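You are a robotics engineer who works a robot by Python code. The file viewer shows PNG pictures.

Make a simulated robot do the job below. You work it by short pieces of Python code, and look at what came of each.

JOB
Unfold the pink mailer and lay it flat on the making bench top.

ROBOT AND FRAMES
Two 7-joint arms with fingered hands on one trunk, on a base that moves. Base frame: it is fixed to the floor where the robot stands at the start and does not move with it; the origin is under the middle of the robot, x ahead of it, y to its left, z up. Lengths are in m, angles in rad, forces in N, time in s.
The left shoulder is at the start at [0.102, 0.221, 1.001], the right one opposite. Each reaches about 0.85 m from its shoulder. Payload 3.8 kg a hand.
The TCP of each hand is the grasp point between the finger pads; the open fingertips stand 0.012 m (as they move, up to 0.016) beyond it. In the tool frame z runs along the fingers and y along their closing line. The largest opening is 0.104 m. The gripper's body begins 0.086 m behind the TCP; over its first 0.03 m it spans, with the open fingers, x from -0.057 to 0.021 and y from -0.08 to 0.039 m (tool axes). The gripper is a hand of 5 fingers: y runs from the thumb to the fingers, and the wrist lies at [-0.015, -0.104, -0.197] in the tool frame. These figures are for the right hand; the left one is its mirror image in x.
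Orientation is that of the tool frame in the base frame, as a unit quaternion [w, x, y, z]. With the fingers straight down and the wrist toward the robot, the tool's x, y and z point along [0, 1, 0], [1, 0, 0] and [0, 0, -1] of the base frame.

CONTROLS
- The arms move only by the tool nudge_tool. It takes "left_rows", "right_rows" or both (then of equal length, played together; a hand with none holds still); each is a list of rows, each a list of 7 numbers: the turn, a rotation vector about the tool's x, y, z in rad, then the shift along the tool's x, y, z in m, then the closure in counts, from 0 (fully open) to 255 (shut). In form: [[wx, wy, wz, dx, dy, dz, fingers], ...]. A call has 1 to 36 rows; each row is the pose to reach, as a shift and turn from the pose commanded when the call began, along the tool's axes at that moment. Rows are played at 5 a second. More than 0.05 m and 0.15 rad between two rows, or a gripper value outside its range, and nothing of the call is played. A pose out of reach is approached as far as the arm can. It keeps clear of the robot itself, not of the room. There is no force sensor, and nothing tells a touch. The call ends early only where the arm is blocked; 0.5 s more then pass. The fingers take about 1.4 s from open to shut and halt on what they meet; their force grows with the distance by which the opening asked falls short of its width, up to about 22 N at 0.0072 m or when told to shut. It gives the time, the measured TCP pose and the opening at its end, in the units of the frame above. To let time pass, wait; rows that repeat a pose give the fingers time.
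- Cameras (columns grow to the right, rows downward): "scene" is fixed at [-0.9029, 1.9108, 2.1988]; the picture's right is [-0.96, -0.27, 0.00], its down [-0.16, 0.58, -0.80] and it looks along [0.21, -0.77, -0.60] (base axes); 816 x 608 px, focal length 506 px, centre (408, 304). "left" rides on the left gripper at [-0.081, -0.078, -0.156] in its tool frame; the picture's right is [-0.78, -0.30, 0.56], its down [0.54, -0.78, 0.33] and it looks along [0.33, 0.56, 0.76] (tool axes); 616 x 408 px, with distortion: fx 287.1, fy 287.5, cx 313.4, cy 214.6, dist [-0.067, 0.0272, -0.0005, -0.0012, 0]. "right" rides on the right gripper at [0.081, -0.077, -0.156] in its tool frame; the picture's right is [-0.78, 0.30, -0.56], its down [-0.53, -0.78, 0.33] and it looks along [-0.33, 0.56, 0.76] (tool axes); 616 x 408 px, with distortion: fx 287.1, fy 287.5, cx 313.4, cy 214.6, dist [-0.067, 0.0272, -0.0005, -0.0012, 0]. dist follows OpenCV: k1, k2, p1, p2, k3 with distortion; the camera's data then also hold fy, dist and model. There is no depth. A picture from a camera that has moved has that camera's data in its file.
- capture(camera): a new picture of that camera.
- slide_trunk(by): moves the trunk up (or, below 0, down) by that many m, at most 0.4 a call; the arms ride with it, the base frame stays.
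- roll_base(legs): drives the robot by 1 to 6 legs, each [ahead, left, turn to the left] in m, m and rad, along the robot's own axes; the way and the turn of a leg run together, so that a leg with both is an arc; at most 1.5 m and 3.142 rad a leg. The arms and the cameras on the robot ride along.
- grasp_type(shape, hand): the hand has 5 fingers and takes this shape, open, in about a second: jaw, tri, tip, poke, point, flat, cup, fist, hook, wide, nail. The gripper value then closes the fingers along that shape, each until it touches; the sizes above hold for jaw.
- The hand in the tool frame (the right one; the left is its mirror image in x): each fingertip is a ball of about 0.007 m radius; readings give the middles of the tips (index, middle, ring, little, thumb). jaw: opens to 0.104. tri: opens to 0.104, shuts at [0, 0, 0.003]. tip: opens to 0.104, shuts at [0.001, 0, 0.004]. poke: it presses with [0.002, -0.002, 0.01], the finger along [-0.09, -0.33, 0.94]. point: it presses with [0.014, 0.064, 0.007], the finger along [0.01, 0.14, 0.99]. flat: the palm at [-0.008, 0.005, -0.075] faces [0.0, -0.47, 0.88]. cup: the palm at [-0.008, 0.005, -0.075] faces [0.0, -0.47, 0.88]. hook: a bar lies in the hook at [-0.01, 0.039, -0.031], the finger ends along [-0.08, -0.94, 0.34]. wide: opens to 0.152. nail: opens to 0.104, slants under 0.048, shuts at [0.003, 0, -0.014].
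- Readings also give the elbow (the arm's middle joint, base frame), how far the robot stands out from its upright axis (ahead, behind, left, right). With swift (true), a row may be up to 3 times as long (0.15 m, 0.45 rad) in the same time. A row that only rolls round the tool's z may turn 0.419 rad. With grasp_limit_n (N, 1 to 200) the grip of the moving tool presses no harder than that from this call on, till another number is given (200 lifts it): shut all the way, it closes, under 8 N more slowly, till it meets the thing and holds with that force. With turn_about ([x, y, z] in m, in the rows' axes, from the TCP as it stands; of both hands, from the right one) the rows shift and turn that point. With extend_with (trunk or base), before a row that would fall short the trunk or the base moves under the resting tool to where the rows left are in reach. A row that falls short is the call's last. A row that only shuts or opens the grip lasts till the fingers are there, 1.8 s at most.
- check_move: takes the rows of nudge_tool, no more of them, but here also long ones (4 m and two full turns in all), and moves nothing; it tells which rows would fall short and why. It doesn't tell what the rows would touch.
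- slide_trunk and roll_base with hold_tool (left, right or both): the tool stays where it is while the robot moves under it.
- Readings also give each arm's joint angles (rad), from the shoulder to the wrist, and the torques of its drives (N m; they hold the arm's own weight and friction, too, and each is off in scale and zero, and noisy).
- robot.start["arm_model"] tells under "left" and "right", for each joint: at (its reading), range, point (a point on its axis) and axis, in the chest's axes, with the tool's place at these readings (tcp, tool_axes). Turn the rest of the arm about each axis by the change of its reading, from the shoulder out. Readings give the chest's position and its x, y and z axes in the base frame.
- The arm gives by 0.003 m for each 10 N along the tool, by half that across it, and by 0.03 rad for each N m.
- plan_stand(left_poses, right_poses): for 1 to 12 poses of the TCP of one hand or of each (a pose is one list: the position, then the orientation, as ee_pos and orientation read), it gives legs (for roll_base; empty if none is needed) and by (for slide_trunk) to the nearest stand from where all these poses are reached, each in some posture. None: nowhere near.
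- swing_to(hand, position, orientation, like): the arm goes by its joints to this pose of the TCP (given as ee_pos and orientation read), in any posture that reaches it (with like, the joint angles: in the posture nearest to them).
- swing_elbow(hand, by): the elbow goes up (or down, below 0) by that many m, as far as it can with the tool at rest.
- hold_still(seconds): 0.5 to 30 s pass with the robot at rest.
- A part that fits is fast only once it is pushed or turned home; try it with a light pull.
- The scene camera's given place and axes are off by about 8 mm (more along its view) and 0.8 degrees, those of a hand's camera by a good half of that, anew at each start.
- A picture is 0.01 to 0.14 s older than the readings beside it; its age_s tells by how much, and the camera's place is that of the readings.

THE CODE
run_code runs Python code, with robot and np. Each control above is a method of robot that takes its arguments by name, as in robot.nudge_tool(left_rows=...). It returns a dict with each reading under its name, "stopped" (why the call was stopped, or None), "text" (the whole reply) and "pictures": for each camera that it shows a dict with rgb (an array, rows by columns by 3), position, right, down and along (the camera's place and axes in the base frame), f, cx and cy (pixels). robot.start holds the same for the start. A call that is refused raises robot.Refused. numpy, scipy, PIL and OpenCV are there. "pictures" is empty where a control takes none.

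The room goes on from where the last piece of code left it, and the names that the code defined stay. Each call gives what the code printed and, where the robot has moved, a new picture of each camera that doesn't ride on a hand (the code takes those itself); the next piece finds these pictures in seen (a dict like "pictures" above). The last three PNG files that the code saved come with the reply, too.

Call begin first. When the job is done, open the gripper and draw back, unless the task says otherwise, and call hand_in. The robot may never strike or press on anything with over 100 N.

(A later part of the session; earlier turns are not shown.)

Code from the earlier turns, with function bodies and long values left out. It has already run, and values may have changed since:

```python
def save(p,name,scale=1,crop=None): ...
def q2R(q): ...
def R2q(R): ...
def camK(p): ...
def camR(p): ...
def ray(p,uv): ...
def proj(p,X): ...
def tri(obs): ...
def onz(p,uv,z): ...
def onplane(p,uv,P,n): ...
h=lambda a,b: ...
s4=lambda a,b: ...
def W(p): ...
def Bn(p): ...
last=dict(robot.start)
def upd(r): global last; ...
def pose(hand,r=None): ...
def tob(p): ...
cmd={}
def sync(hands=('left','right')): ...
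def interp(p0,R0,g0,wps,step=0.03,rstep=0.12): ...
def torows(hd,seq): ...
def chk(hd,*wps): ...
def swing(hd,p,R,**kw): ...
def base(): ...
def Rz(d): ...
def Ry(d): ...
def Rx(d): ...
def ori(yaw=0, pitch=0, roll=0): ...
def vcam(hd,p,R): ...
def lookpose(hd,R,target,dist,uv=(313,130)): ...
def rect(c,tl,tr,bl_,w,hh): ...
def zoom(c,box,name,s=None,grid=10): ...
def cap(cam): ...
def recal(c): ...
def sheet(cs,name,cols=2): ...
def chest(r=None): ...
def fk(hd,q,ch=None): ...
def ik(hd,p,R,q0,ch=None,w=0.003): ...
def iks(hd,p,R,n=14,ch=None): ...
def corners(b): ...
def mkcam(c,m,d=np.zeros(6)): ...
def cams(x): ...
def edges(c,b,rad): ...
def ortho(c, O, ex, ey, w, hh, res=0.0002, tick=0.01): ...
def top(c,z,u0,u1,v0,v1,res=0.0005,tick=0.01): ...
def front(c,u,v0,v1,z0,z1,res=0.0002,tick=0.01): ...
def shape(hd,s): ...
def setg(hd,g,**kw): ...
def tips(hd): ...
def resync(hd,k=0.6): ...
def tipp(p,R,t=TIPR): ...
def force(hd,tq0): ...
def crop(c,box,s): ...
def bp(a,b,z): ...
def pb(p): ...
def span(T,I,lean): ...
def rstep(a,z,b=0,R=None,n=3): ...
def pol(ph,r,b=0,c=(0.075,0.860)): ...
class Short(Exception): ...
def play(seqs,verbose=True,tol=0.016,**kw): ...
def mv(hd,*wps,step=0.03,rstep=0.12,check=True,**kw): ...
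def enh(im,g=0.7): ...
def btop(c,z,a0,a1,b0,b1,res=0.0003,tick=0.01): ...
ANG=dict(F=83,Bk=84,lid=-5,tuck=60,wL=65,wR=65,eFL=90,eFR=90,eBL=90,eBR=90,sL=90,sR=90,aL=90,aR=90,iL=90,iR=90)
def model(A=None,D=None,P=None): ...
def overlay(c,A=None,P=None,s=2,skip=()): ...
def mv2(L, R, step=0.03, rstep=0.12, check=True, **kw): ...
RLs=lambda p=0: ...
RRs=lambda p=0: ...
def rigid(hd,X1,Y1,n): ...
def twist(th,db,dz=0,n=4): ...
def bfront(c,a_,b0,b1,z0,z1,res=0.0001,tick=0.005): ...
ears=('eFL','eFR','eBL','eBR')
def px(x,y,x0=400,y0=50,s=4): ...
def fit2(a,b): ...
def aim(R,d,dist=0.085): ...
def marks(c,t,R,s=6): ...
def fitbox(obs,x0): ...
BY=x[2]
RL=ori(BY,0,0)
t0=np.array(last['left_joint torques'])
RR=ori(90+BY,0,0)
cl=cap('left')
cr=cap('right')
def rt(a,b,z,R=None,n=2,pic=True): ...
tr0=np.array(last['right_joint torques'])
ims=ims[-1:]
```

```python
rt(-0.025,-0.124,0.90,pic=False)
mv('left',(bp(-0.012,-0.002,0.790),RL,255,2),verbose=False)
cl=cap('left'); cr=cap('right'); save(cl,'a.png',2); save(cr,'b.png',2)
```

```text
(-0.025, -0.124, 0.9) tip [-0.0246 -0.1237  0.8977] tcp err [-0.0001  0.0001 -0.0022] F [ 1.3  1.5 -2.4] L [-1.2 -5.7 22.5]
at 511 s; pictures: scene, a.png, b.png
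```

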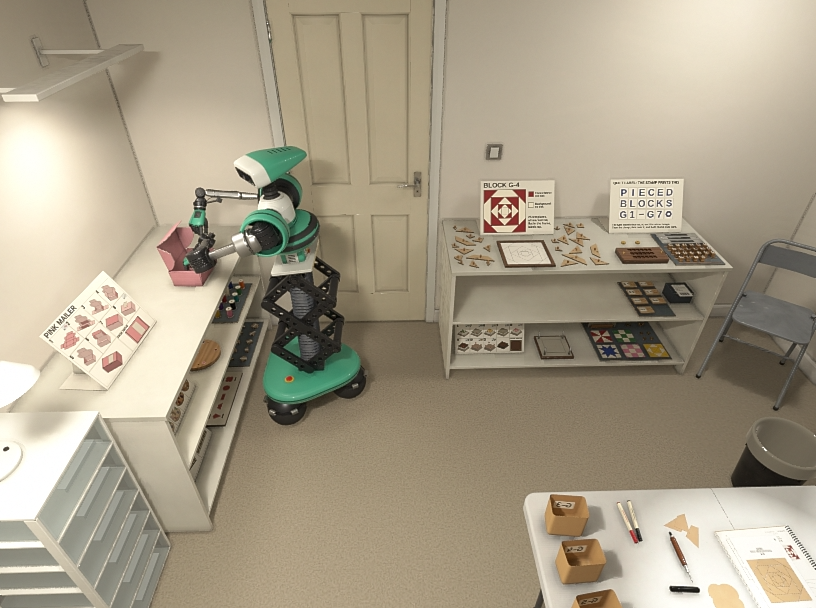

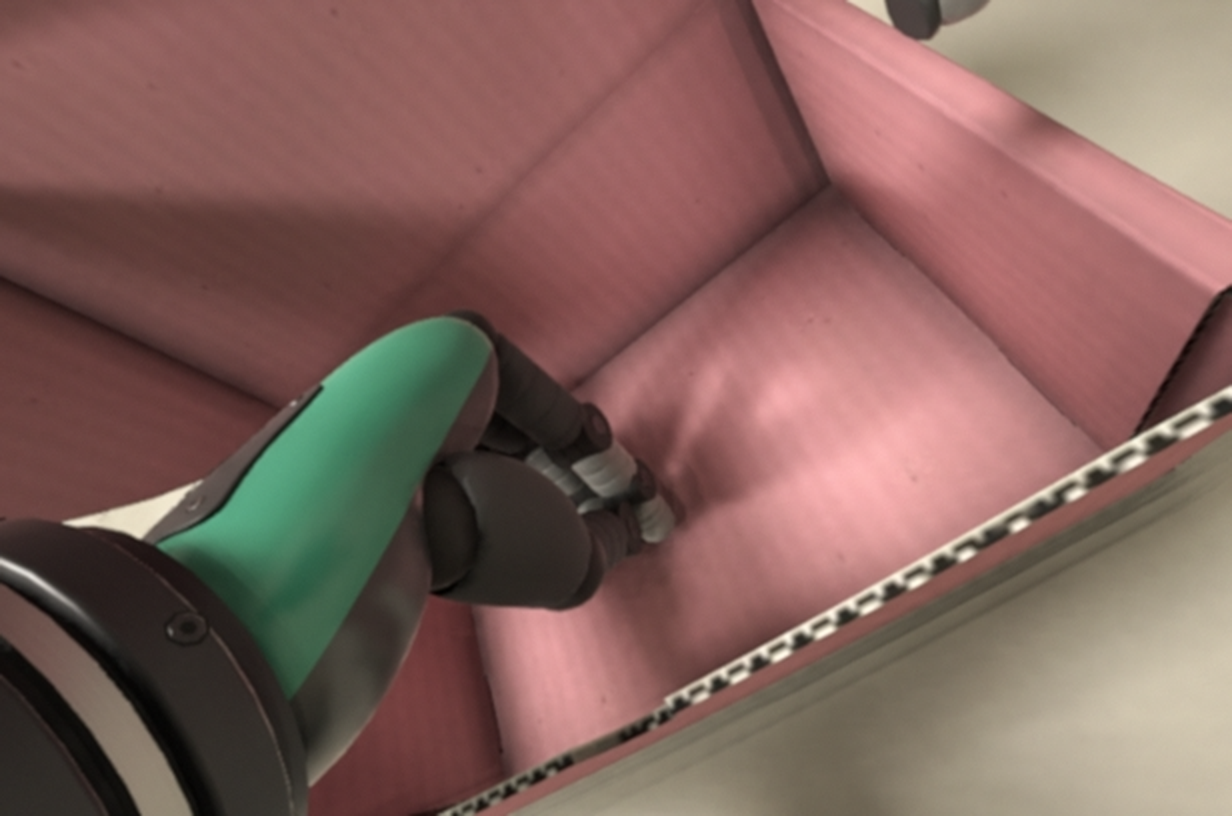

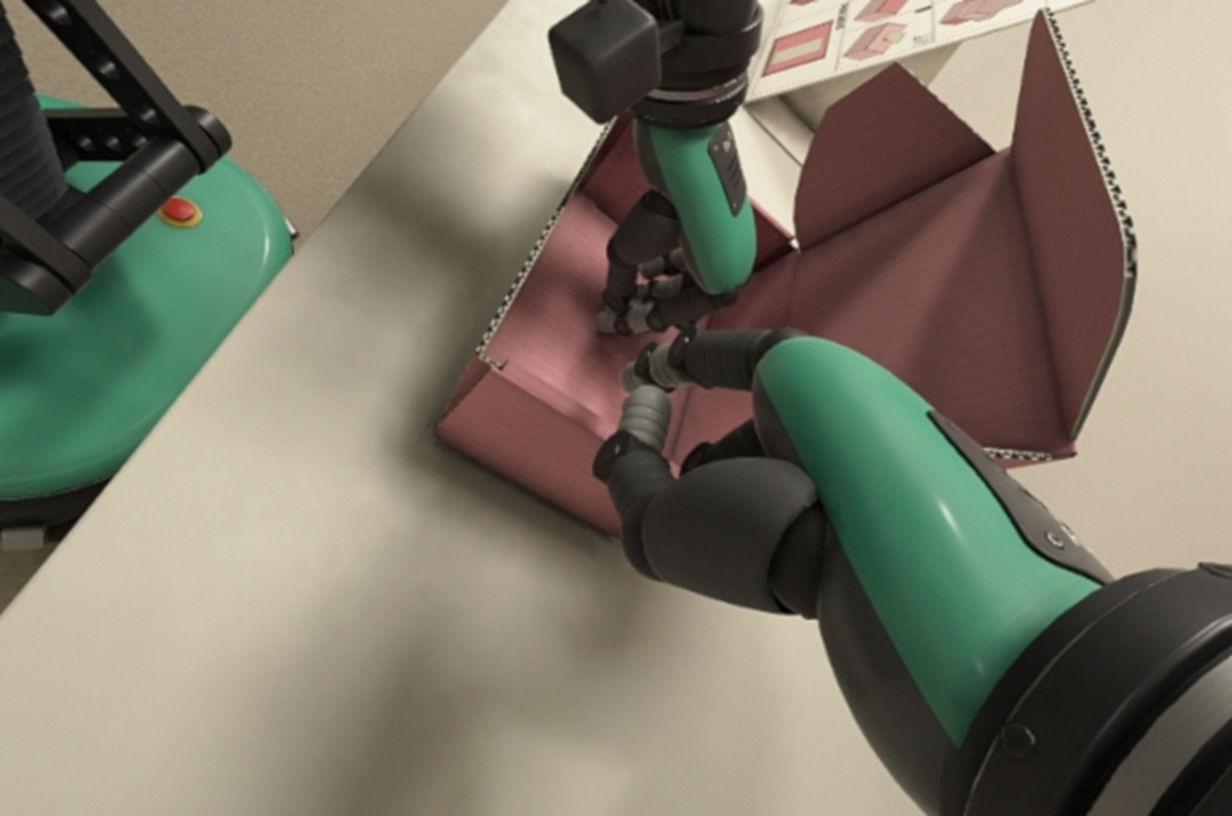

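```python
obs=[(cl,h(1222,293),(-0.064,-0.105,0.8625)),(cl,h(830,183),(0.064,-0.1035,0.7845)),(cr,h(437,432),(-0.070,-0.114,0.783)),(cr,h(795,240),(0.0675,0.114,0.8625)),(cr,h(497,368),(-0.064,-0.105,0.8625))]
x=fitbox(obs,[0.735,-0.09,-2]); BX=np.array([x[0],x[1],0.]); BY=x[2]
RL=ori(BY,0,0); RR=ori(90+BY,0,0)
pl=pose('left')[0]
mv('left',(pl+[0,0,0.012],cmd['left'][1],255,2))
mv('right',(tipp(bp(-0.03,-0.16,0.93),RR),RR,0))
shape('right','tip'); setg('right',190)
mv('left',(bp(-0.016,-0.012,0.805),RL,255,3),(bp(-0.016,-0.012,0.798),RL,255,2))
t0=np.array(last['left_joint torques'])
mv('left',(bp(-0.016,-0.012,0.786),RL,255,2))
mv('right',(bp(-0.028,-0.11,0.90),RR,190),(bp(-0.028,-0.1095,0.857),RR,190))
tr0=np.array(last['right_joint torques'])
cl=cap('left'); cr=cap('right'); sheet([cl,cr],'a.png'); print([pb(t) for t in tips('right')])
```

```text
[ 0.7264 -0.0941 -2.5704] [-0.6 -1.3  3.6  1.1 -4.5  1.  -1.5 -1.9  5.8 -4.1]
left at [ 0.7181 -0.0785  0.8048] err [-0.0003  0.0001 -0.0011] 0.005 w 0.0003
right at [ 0.6994 -0.3165  0.9277] err [-0.001  -0.0004 -0.0018] 0.001 w 0.0001
left at [ 0.71   -0.1056  0.7981] err [ 0.0001 -0.0003  0.0001] 0.005 w 0.0003
left at [ 0.7121 -0.1053  0.7937] err [ 0.0022 -0.      0.0077] 0.01 w 0.0003
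right at [ 0.6936 -0.2023  0.8571] err [ 0.0001 -0.0001  0.0001] 0.005 w 0.0288
[array([-0.0286, -0.0896,  0.8528]), array([-0.0189, -0.1138,  0.9037]), array([-0.003 , -0.1159,  0.9122]), array([ 0.0083, -0.1185,  0.9188]), array([-0.0284, -0.1305,  0.8537])]
at 521 s; pictures: scene, a.png
```

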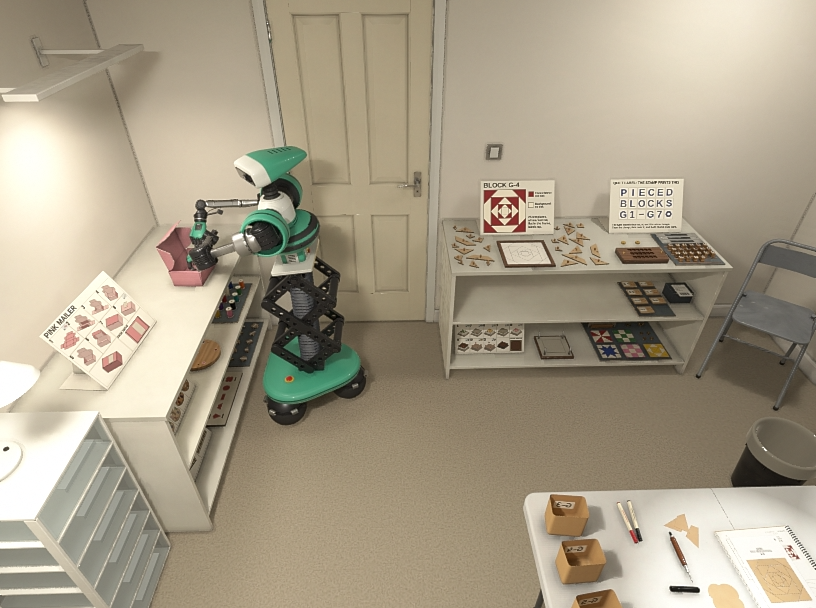

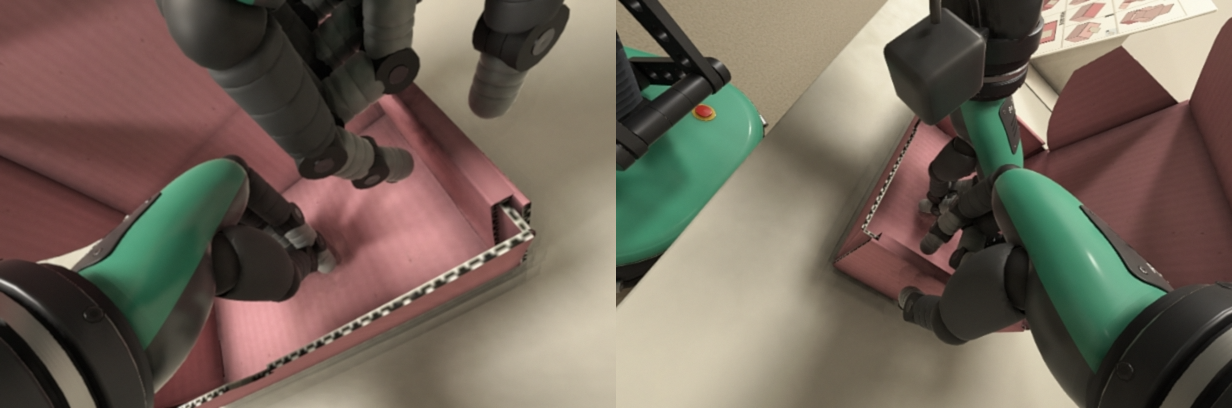

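```python
mv('right',(bp(-0.028,-0.1095,0.857),RR,255,4),grasp_limit_n=200,verbose=False)
mv('left',(bp(-0.016,-0.012,0.774),RL,255,3),tol=0.03,verbose=False)
ims=[]
def rp(a,b,z,R=None,n=2,g=255):
    R=RR if R is None else R
    mv('right',(bp(a,b,z),R,g,n),verbose=False,tol=0.03)
    print((a,b,z),'tips',[pb(t) for t in tips('right')[[0,4]]],'tcp err',(pose('right')[0]-cmd['right'][0]).round(4),'F',force('right',tr0),'L',force('left',t0))
    ims.append(cap('left'))
for z in [0.857,0.860,0.863,0.866,0.869,0.872]: rp(-0.028,-0.1095,z)
sheet([crop(c,(370,90,570,280),3) for c in ims],'a.png',3)
```

```text
(-0.028, -0.1095, 0.857) tips [array([-0.0285, -0.0999,  0.8537]), array([-0.0279, -0.1184,  0.8568])] tcp err [0.0002 0.0014 0.0012] F [ 4.3  1.6 -2.2] L [ 2.8  3.9 33.7]
(-0.028, -0.1095, 0.86) tips [array([-0.0286, -0.1   ,  0.8542]), array([-0.0279, -0.1185,  0.8573])] tcp err [ 0.0002  0.0013 -0.0013] F [ 5.3  2.9 -7. ] L [ 3.3  3.2 33.1]
(-0.028, -0.1095, 0.863) tips [array([-0.0284, -0.0999,  0.8542]), array([-0.0278, -0.1184,  0.8573])] tcp err [ 0.0003  0.0014 -0.0043] F [ 4.8  2.9 -8.7] L [ 2.   3.9 33.7]
(-0.028, -0.1095, 0.866) tips [array([-0.0289, -0.1012,  0.8551]), array([-0.0283, -0.1197,  0.8582])] tcp err [-0.0002  0.0001 -0.0064] F [  5.5   3.3 -14.9] L [ 0.5  4.5 34.5]
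(-0.028, -0.1095, 0.869) tips [array([-0.03  , -0.1029,  0.8583]), array([-0.0309, -0.1225,  0.8589])] tcp err [-0.0013 -0.0015 -0.0062] F [  1.3   1.  -21.4] L [-2.2  3.4 38. ]
(-0.028, -0.1095, 0.872) tips [array([-0.0307, -0.1021,  0.8613]), array([-0.0313, -0.1199,  0.8627])] tcp err [-0.002  -0.0007 -0.0062] F [  2.6   1.6 -22.3] L [-2.5  4.1 39.5]
at 529 s; pictures: scene, a.png
```

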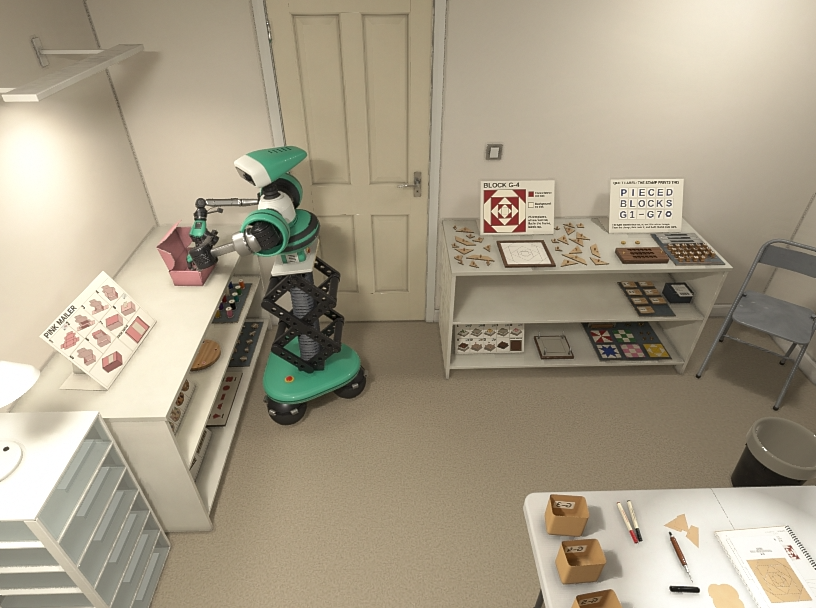

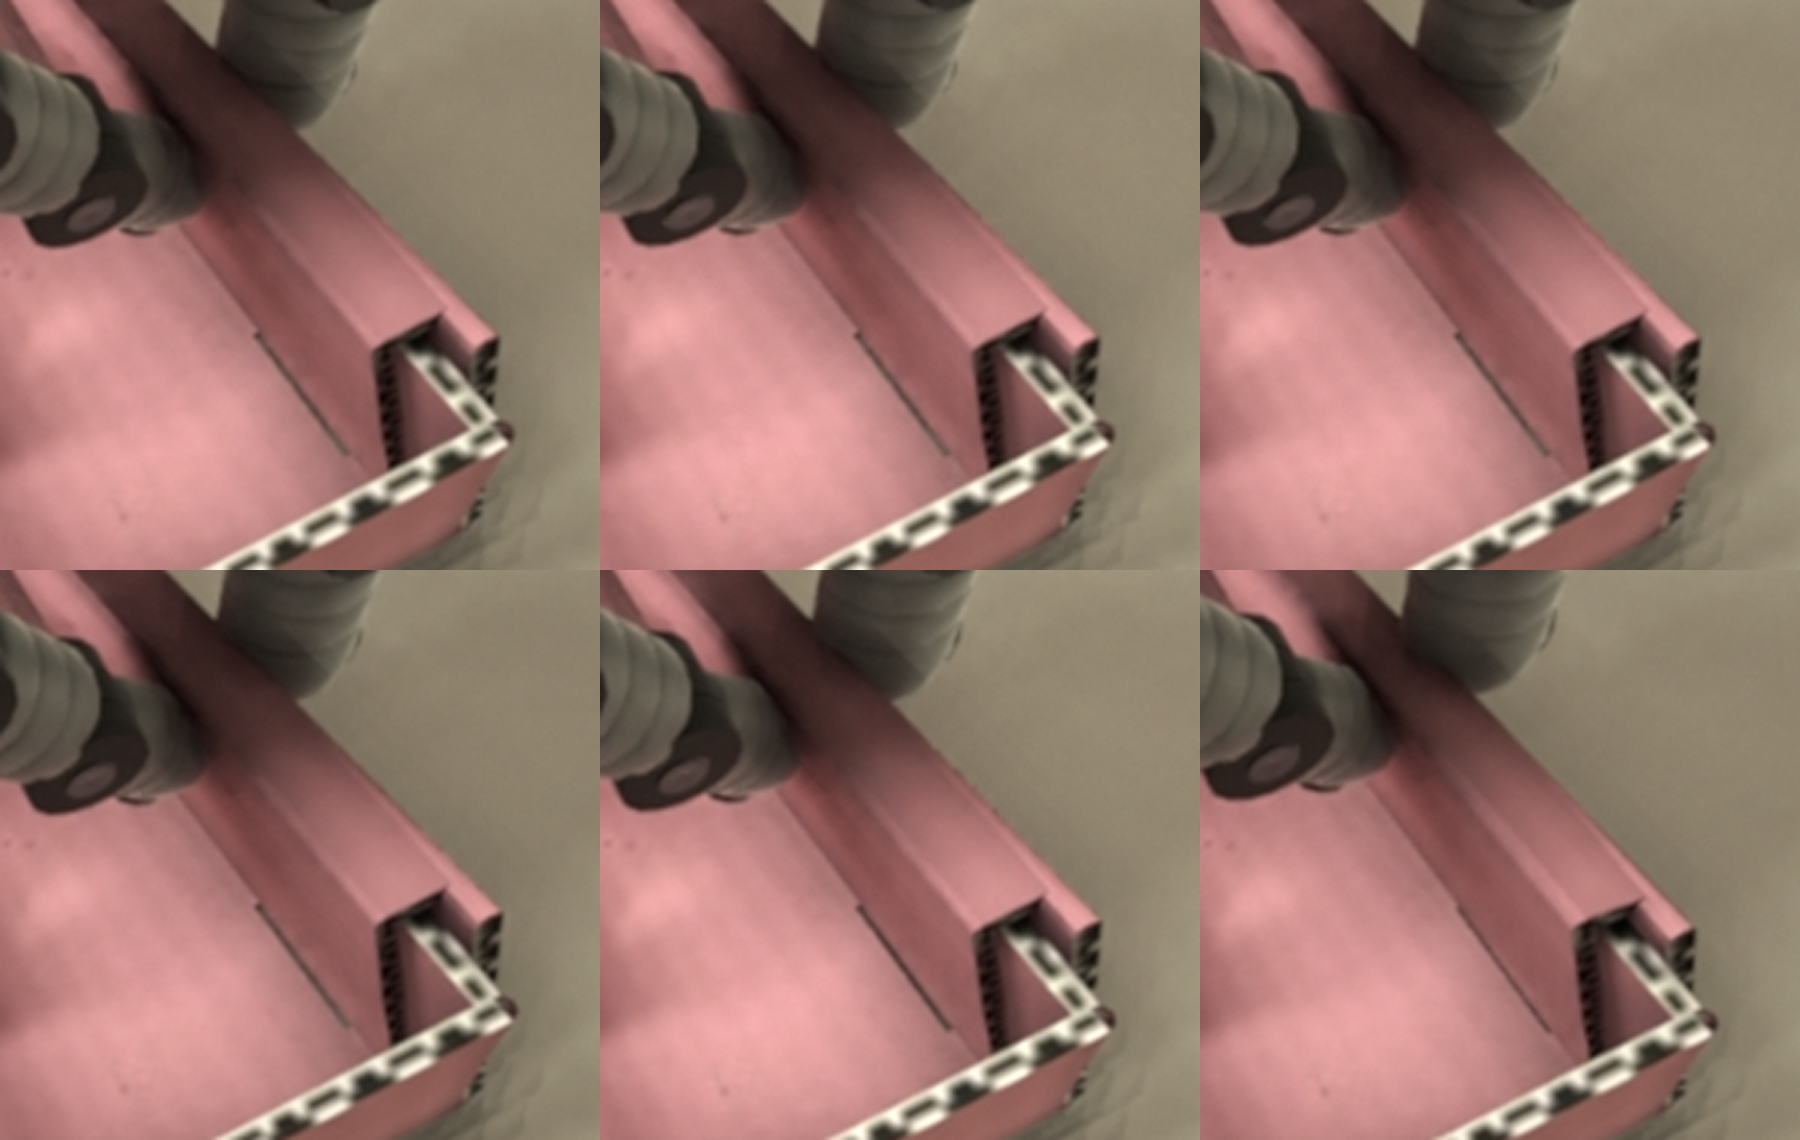

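```python
mv('left',(bp(-0.016,-0.012,0.769),RL,255,2),tol=0.035,verbose=False)
ims=ims[-1:]
for z in [0.872,0.8735,0.875,0.8765,0.878]: rp(-0.028,-0.1095,z)
sheet([crop(c,(370,90,570,280),3) for c in ims],'a.png',3)
```

```text
(-0.028, -0.1095, 0.872) tips [array([-0.0346, -0.1081,  0.8703]), array([-0.031 , -0.114 ,  0.8719])] tcp err [-0.0044 -0.0002  0.0018] F [ 0.1 -0.1  2.6] L [-0.1  3.5 42.6]
(-0.028, -0.1095, 0.8735) tips [array([-0.0316, -0.105 ,  0.8695]), array([-0.0279, -0.113 ,  0.8713])] tcp err [-0.0015  0.0008  0.0004] F [-1.  -0.2  2.9] L [ 0.5  2.8 41.8]
(-0.028, -0.1095, 0.875) tips [array([-0.0319, -0.1078,  0.8734]), array([-0.0269, -0.1132,  0.8727])] tcp err [-0.002   0.0008  0.0009] F [-0.1  0.1  1.2] L [-0.7  3.8 42.6]
(-0.028, -0.1095, 0.8765) tips [array([-0.0296, -0.1065,  0.8718]), array([-0.0259, -0.1133,  0.8729])] tcp err [ 0.0003  0.0003 -0.0005] F [0.8 0.2 0.4] L [-0.9  3.8 42.8]
(-0.028, -0.1095, 0.878) tips [array([-0.0301, -0.1076,  0.8738]), array([-0.0257, -0.1153,  0.8745])] tcp err [-0.0004 -0.0004 -0.0006] F [ 0.8  0.6 -0.3] L [-0.   3.2 41.9]
at 536 s; pictures: scene, a.png
```

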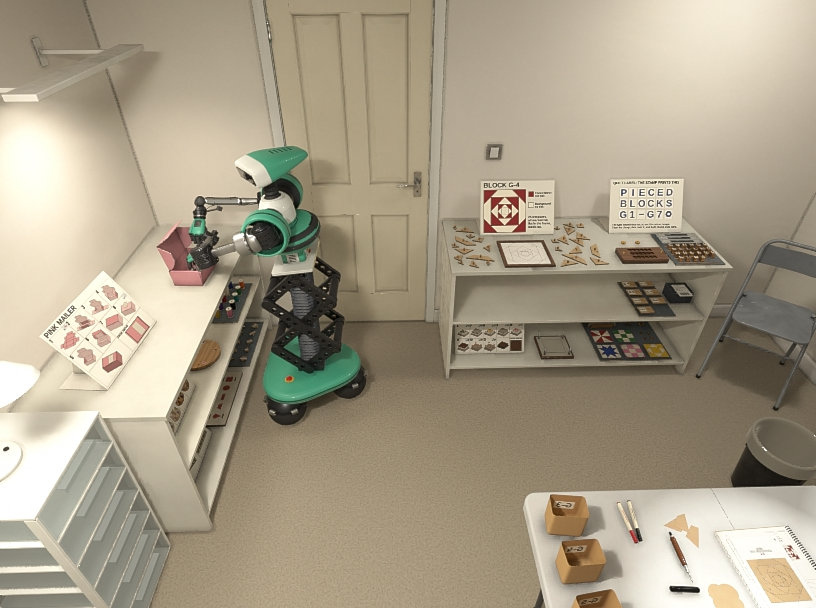

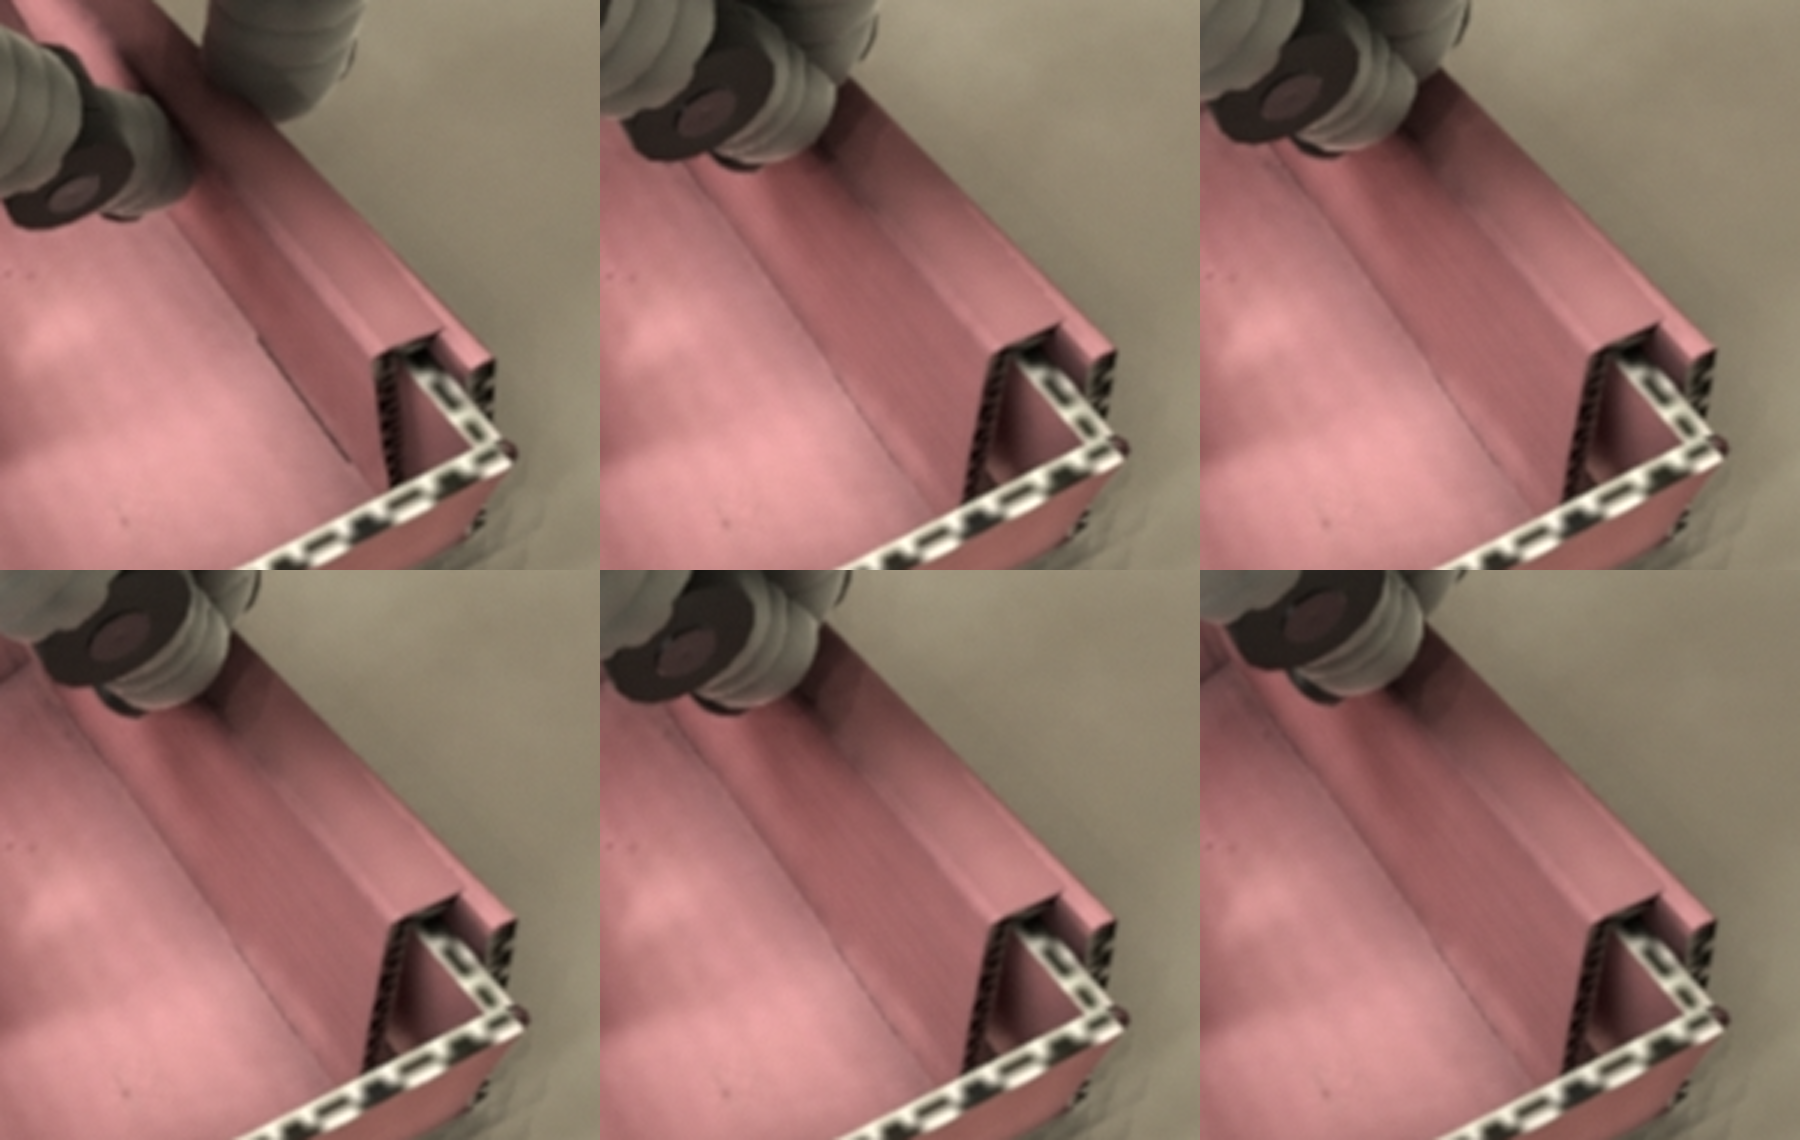

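```python
mv('left',(bp(-0.016,-0.012,0.786),RL,255,2),tol=0.035,verbose=False)
mv('right',(bp(-0.03,-0.15,0.92),RR,190),verbose=False)
cl=cap('left'); save(cl,'a.png',2); save(crop(cl,(350,60,580,290),5),'b.png')
```

```text
at 541 s; pictures: scene, a.png, b.png
```

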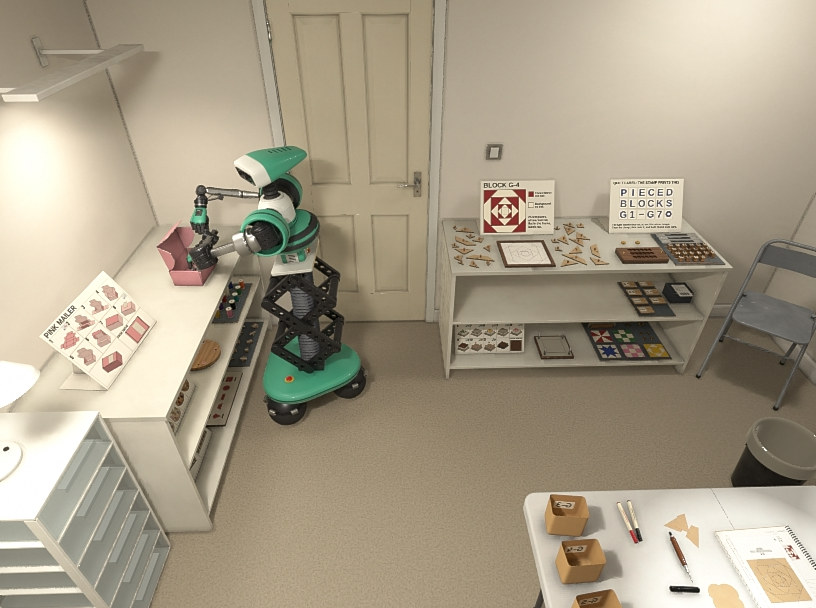

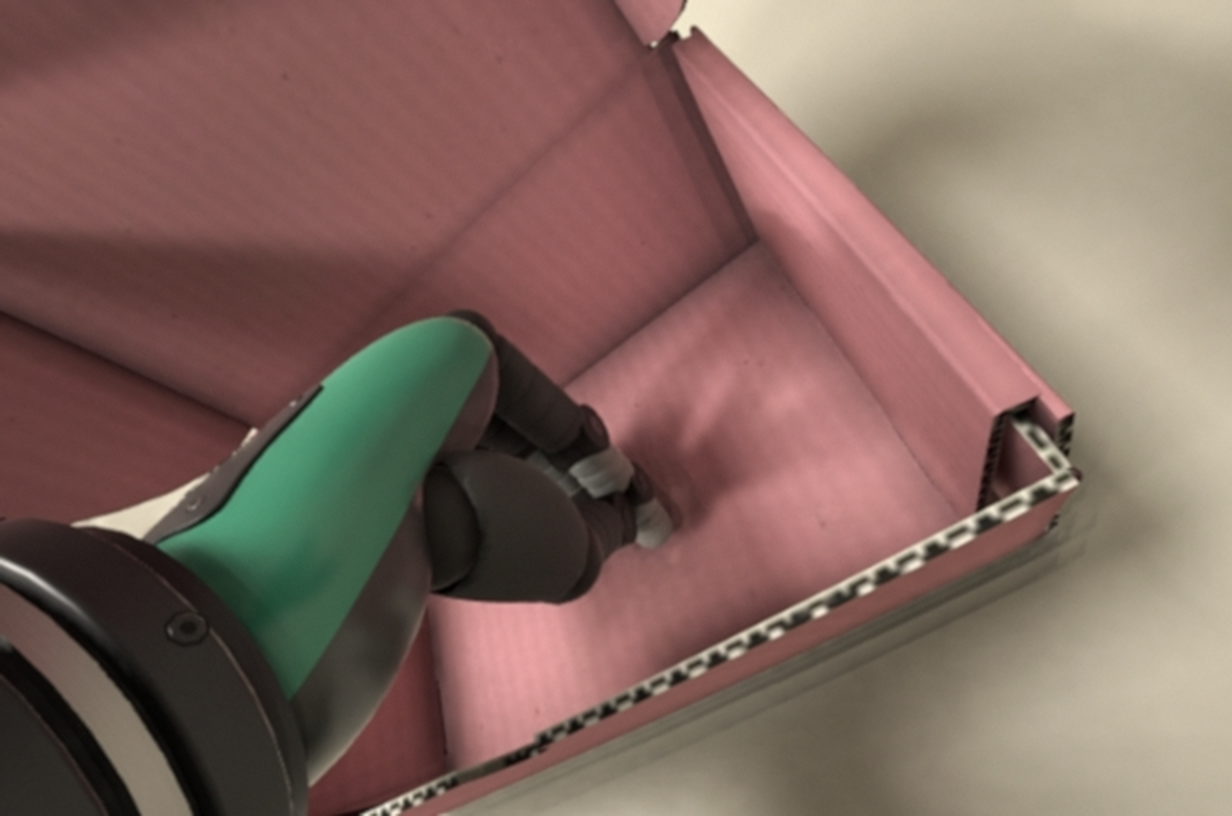

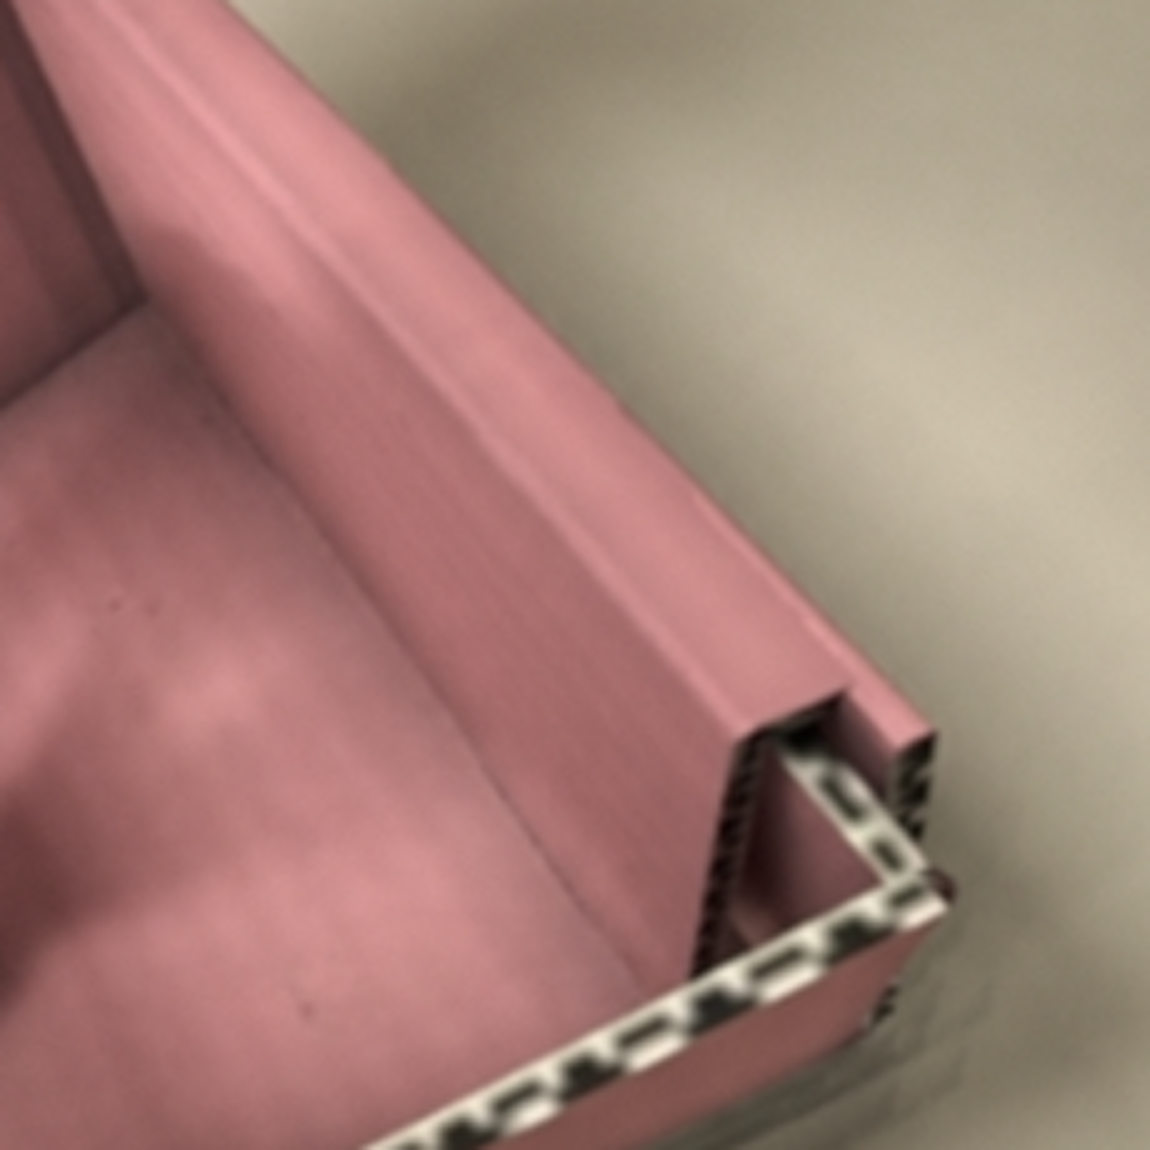

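```python
R15=ori(90+BY,14,0)
mv('right',(bp(-0.028,-0.112,0.89),R15,200),(bp(-0.028,-0.1105,0.863),R15,200),verbose=False)
tr0=np.array(last['right_joint torques']); print([pb(t) for t in tips('right')[[0,4]]])
mv('left',(bp(-0.016,-0.012,0.769),RL,255,3),tol=0.035,verbose=False)
ims=[]
rp(-0.028,-0.1105,0.863,R15,n=4)
for z in [0.866,0.869,0.872,0.874,0.876]: rp(-0.028,-0.1105,z,R15)
sheet([crop(c,(370,90,570,280),3) for c in ims],'a.png',3)
```

```text
[array([-0.0292, -0.0915,  0.8641]), array([-0.0295, -0.1275,  0.8559])]
(-0.028, -0.1105, 0.863) tips [array([-0.0321, -0.1045,  0.8609]), array([-0.0297, -0.1219,  0.8583])] tcp err [-0.0023  0.0006  0.0007] F [-7.1 -1.4 -1.2] L [ 1.7  1.9 40.9]
(-0.028, -0.1105, 0.866) tips [array([-0.032 , -0.1044,  0.8613]), array([-0.031 , -0.1214,  0.859 ])] tcp err [-0.0022  0.0007 -0.0019] F [-5.8  0.6 -7.1] L [ 3.  -0.  38.7]
(-0.028, -0.1105, 0.869) tips [array([-0.0323, -0.1052,  0.8618]), array([-0.0313, -0.1222,  0.8595])] tcp err [-0.0025 -0.0001 -0.0044] F [-4.5 -0.2 -9.8] L [ 1.1  1.2 40.3]
(-0.028, -0.1105, 0.872) tips [array([-0.0322, -0.1039,  0.8625]), array([-0.0312, -0.121 ,  0.8602])] tcp err [-0.0023  0.0012 -0.0067] F [ -6.   -0.3 -13.2] L [-0.1  2.5 41.8]
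(-0.028, -0.1105, 0.874) tips [array([-0.0308, -0.1037,  0.8644]), array([-0.029 , -0.1223,  0.8614])] tcp err [-0.0006  0.0012 -0.0076] F [ -5.5   0.  -15.2] L [ 0.7  2.1 41.4]
(-0.028, -0.1105, 0.876) tips [array([-0.0304, -0.1124,  0.8733]), array([-0.03  , -0.1176,  0.8713])] tcp err [ 0.0007  0.0001 -0.0013] F [-2.3 -1.8 -2.4] L [ 1.4  1.8 41.1]
at 550 s; pictures: scene, a.png
```

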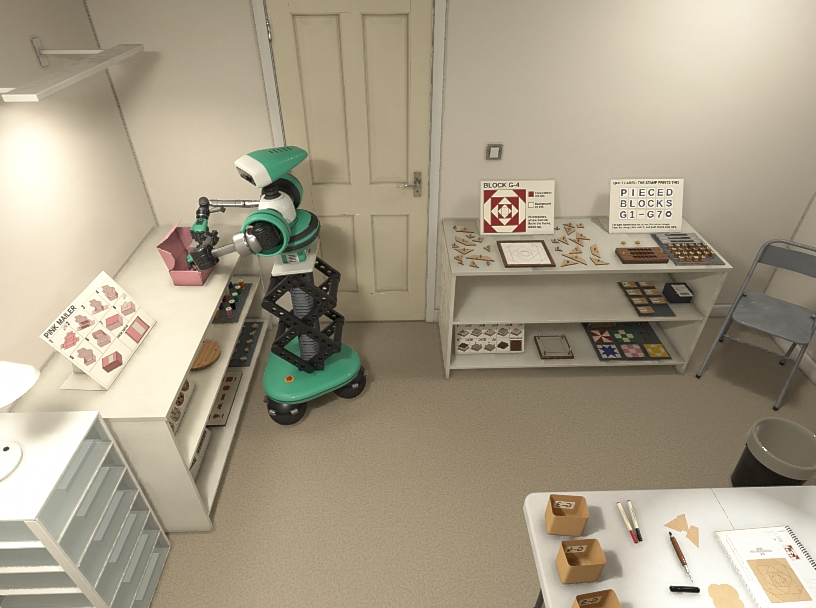

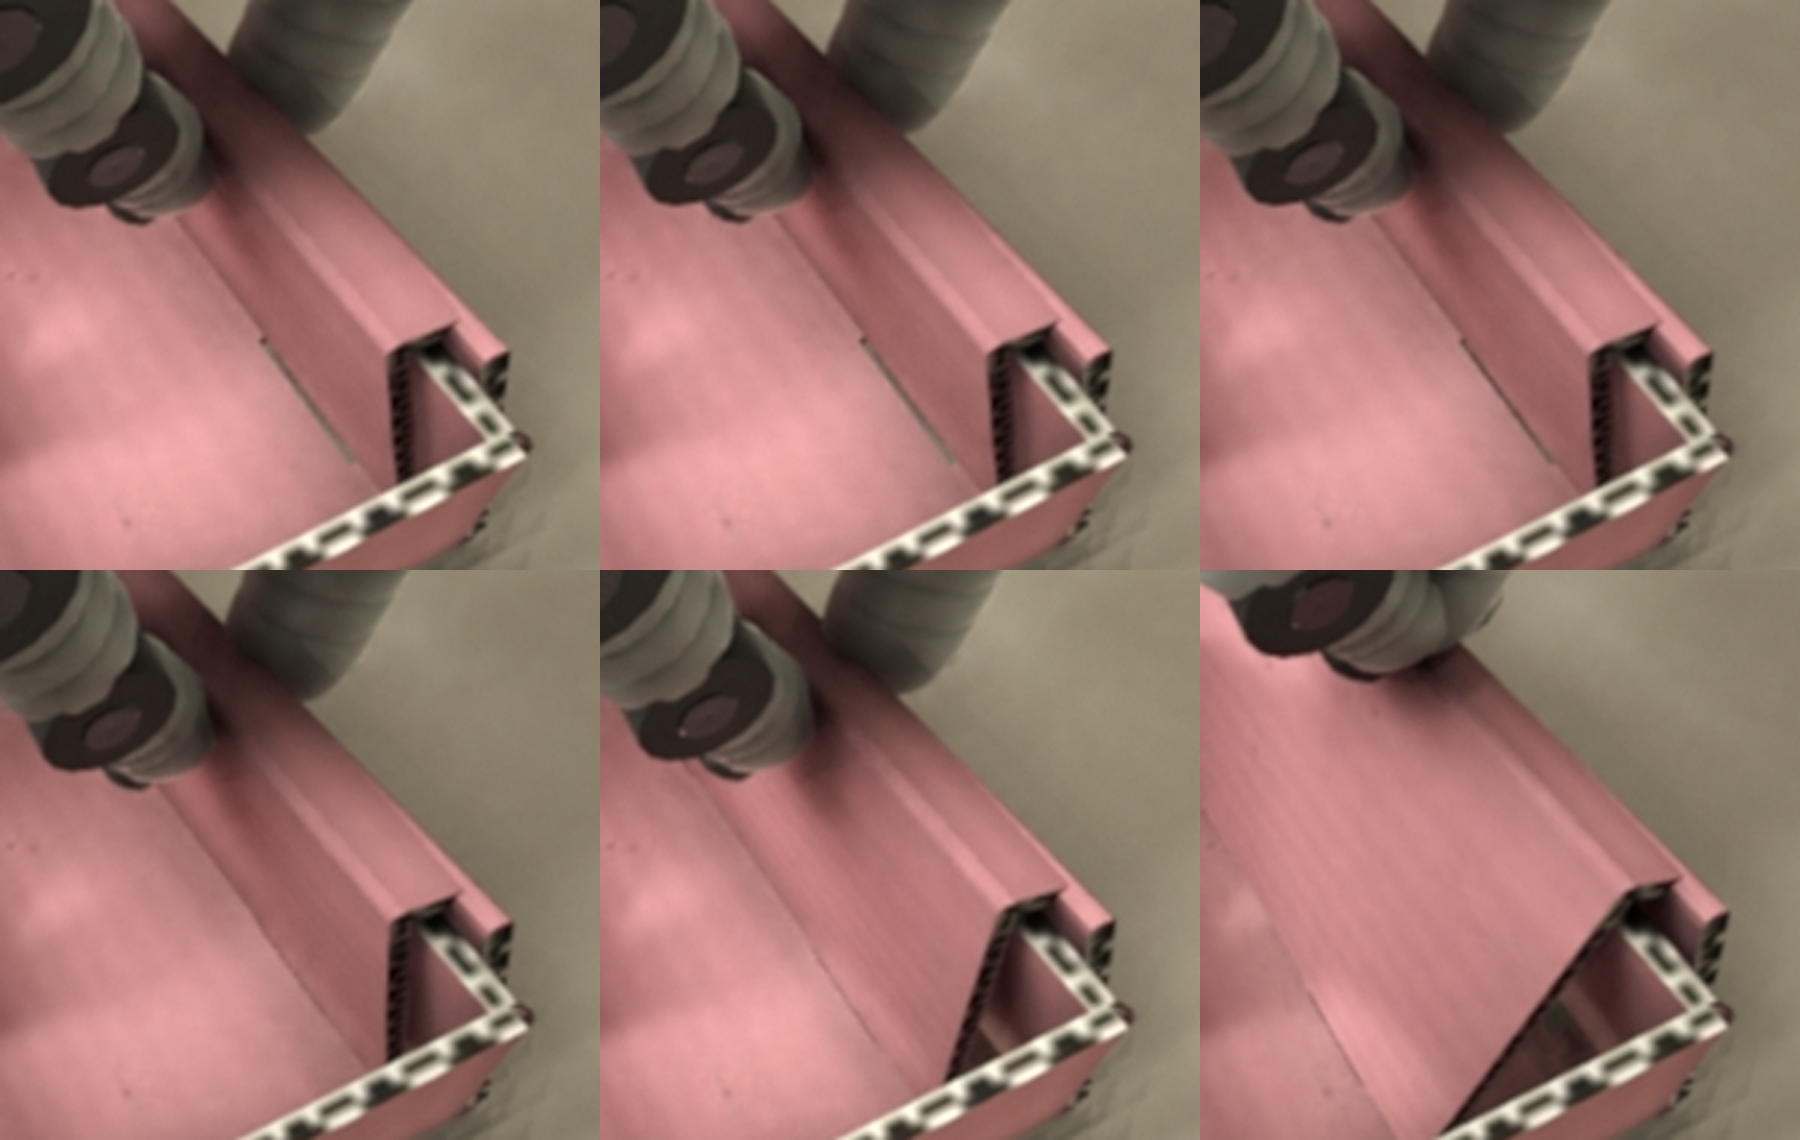

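```python
mv('left',(bp(-0.016,-0.012,0.786),RL,255,2),tol=0.035,verbose=False)
mv('right',(bp(-0.03,-0.17,0.93),RR,190),verbose=False)
cl=cap('left'); cr=cap('right')
A=dict(ANG); A['aR']=75; A['iR']=75
save(overlay(cl,A,None,skip=ears),'a.png'); save(overlay(cr,A,None,skip=ears),'b.png')
```

```text
at 553 s; pictures: scene, a.png, b.png
```

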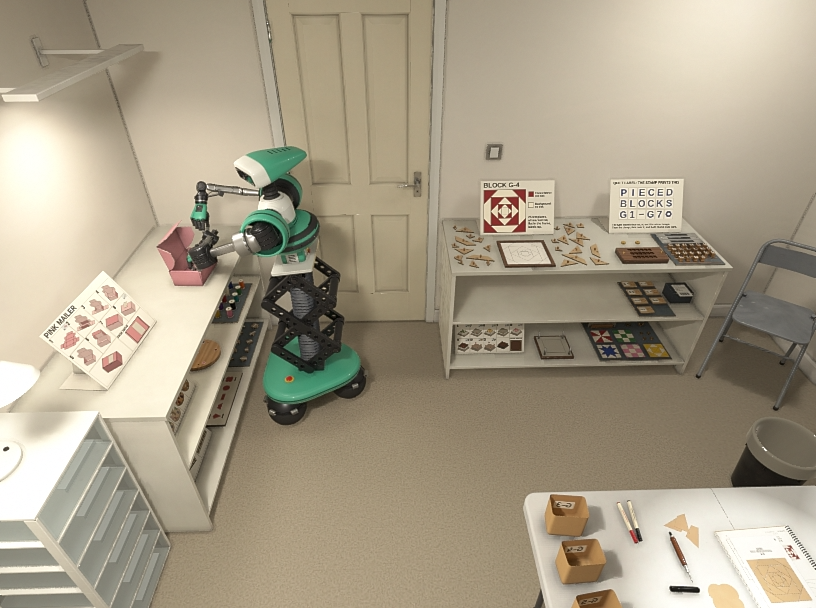

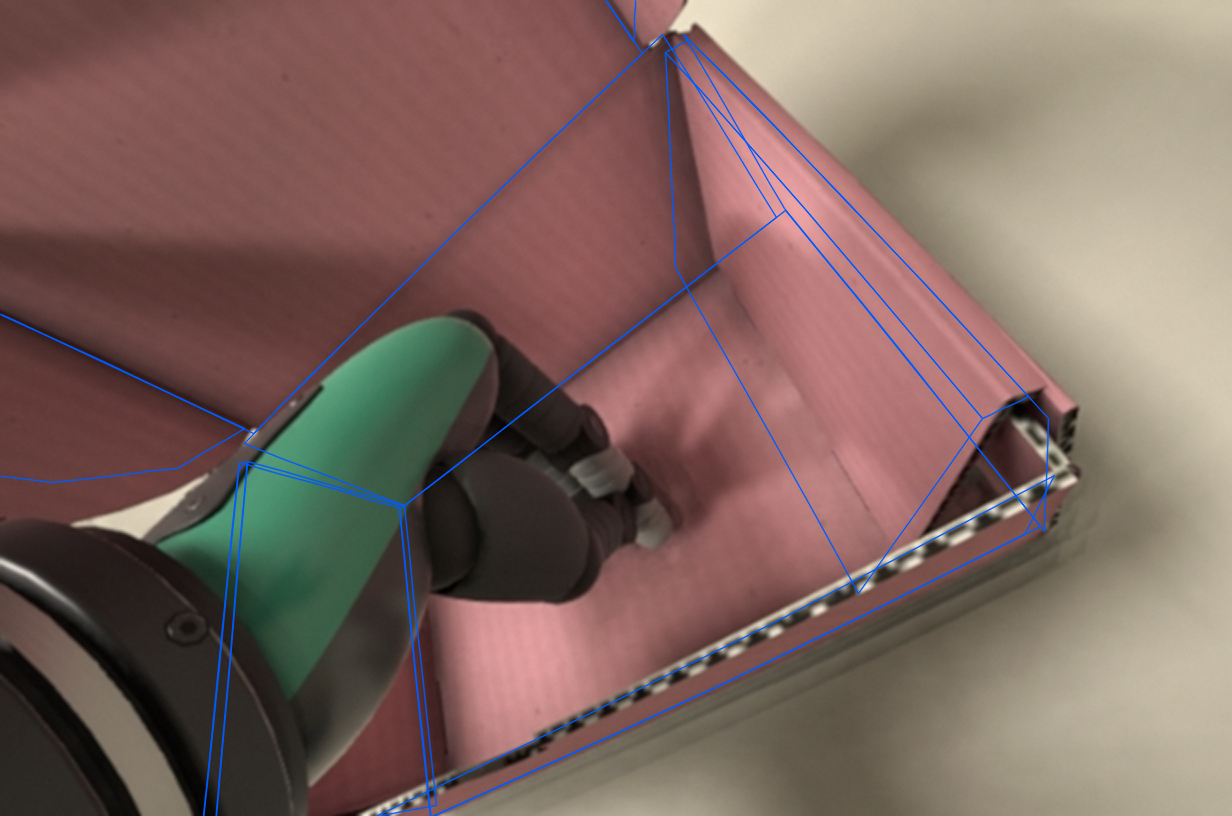

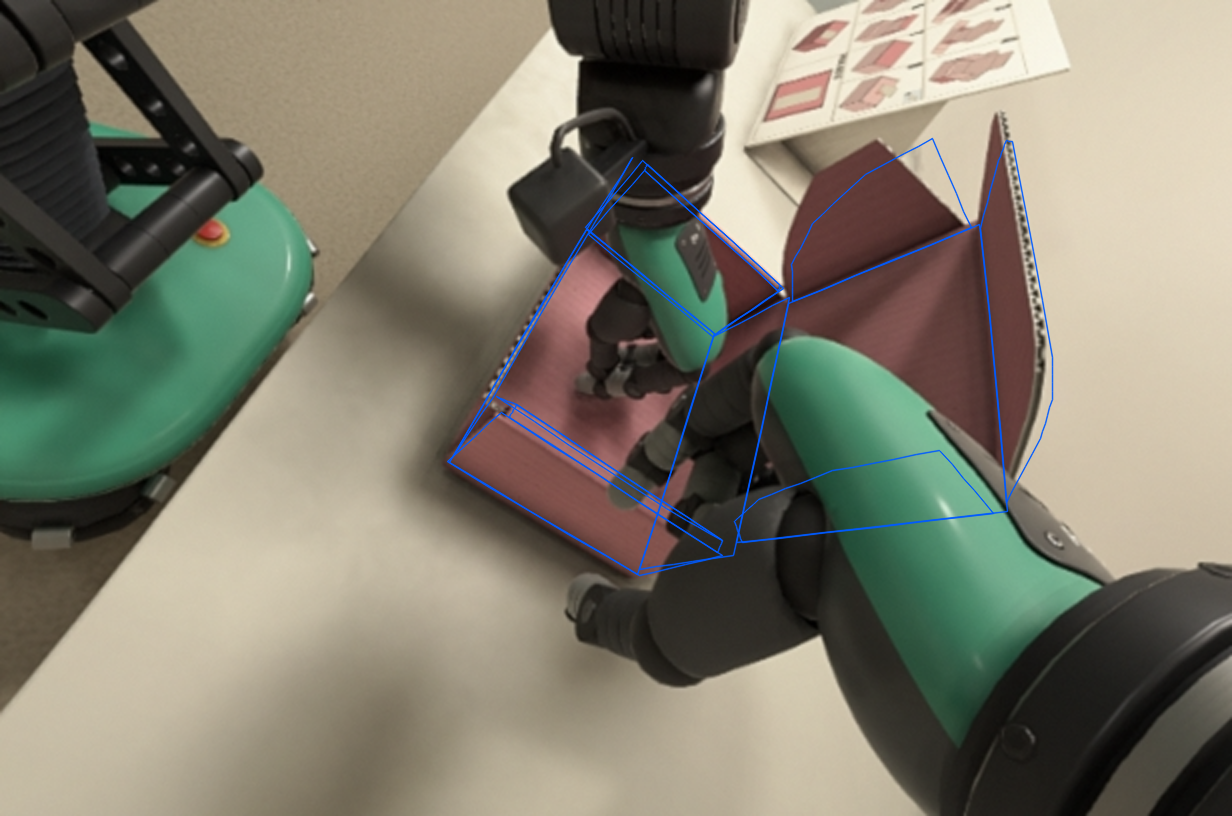

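```python
for nm,uv,z in [('outer top',(1078,408),0.8625),('spine out',(1042,389),0.8625),('inner crease',(1006,402),0.8635),('back outer',(695,25),0.8625),('ear root',(1072,470),0.860),('floor back',(716,266),0.790),('tab',(833,451),0.788),('left foot',(445,760),0.7845),('front base',(1056,530),0.783)]:
    print(nm,pb(onz(cl,h(*uv),z)))
```

```text
outer top [-0.0714 -0.1161  0.8625]
spine out [-0.0668 -0.1145  0.8625]
inner crease [-0.0662 -0.1098  0.8635]
back outer [ 0.0655 -0.1162  0.8625]
ear root [-0.0774 -0.1111  0.86  ]
floor back [ 0.0606 -0.0811  0.79  ]
tab [-0.026 -0.081  0.788]
left foot [-0.0527  0.0995  0.7845]
front base [-0.0712 -0.1154  0.783 ]
at 553 s; pictures: none, as the robot has not moved
```

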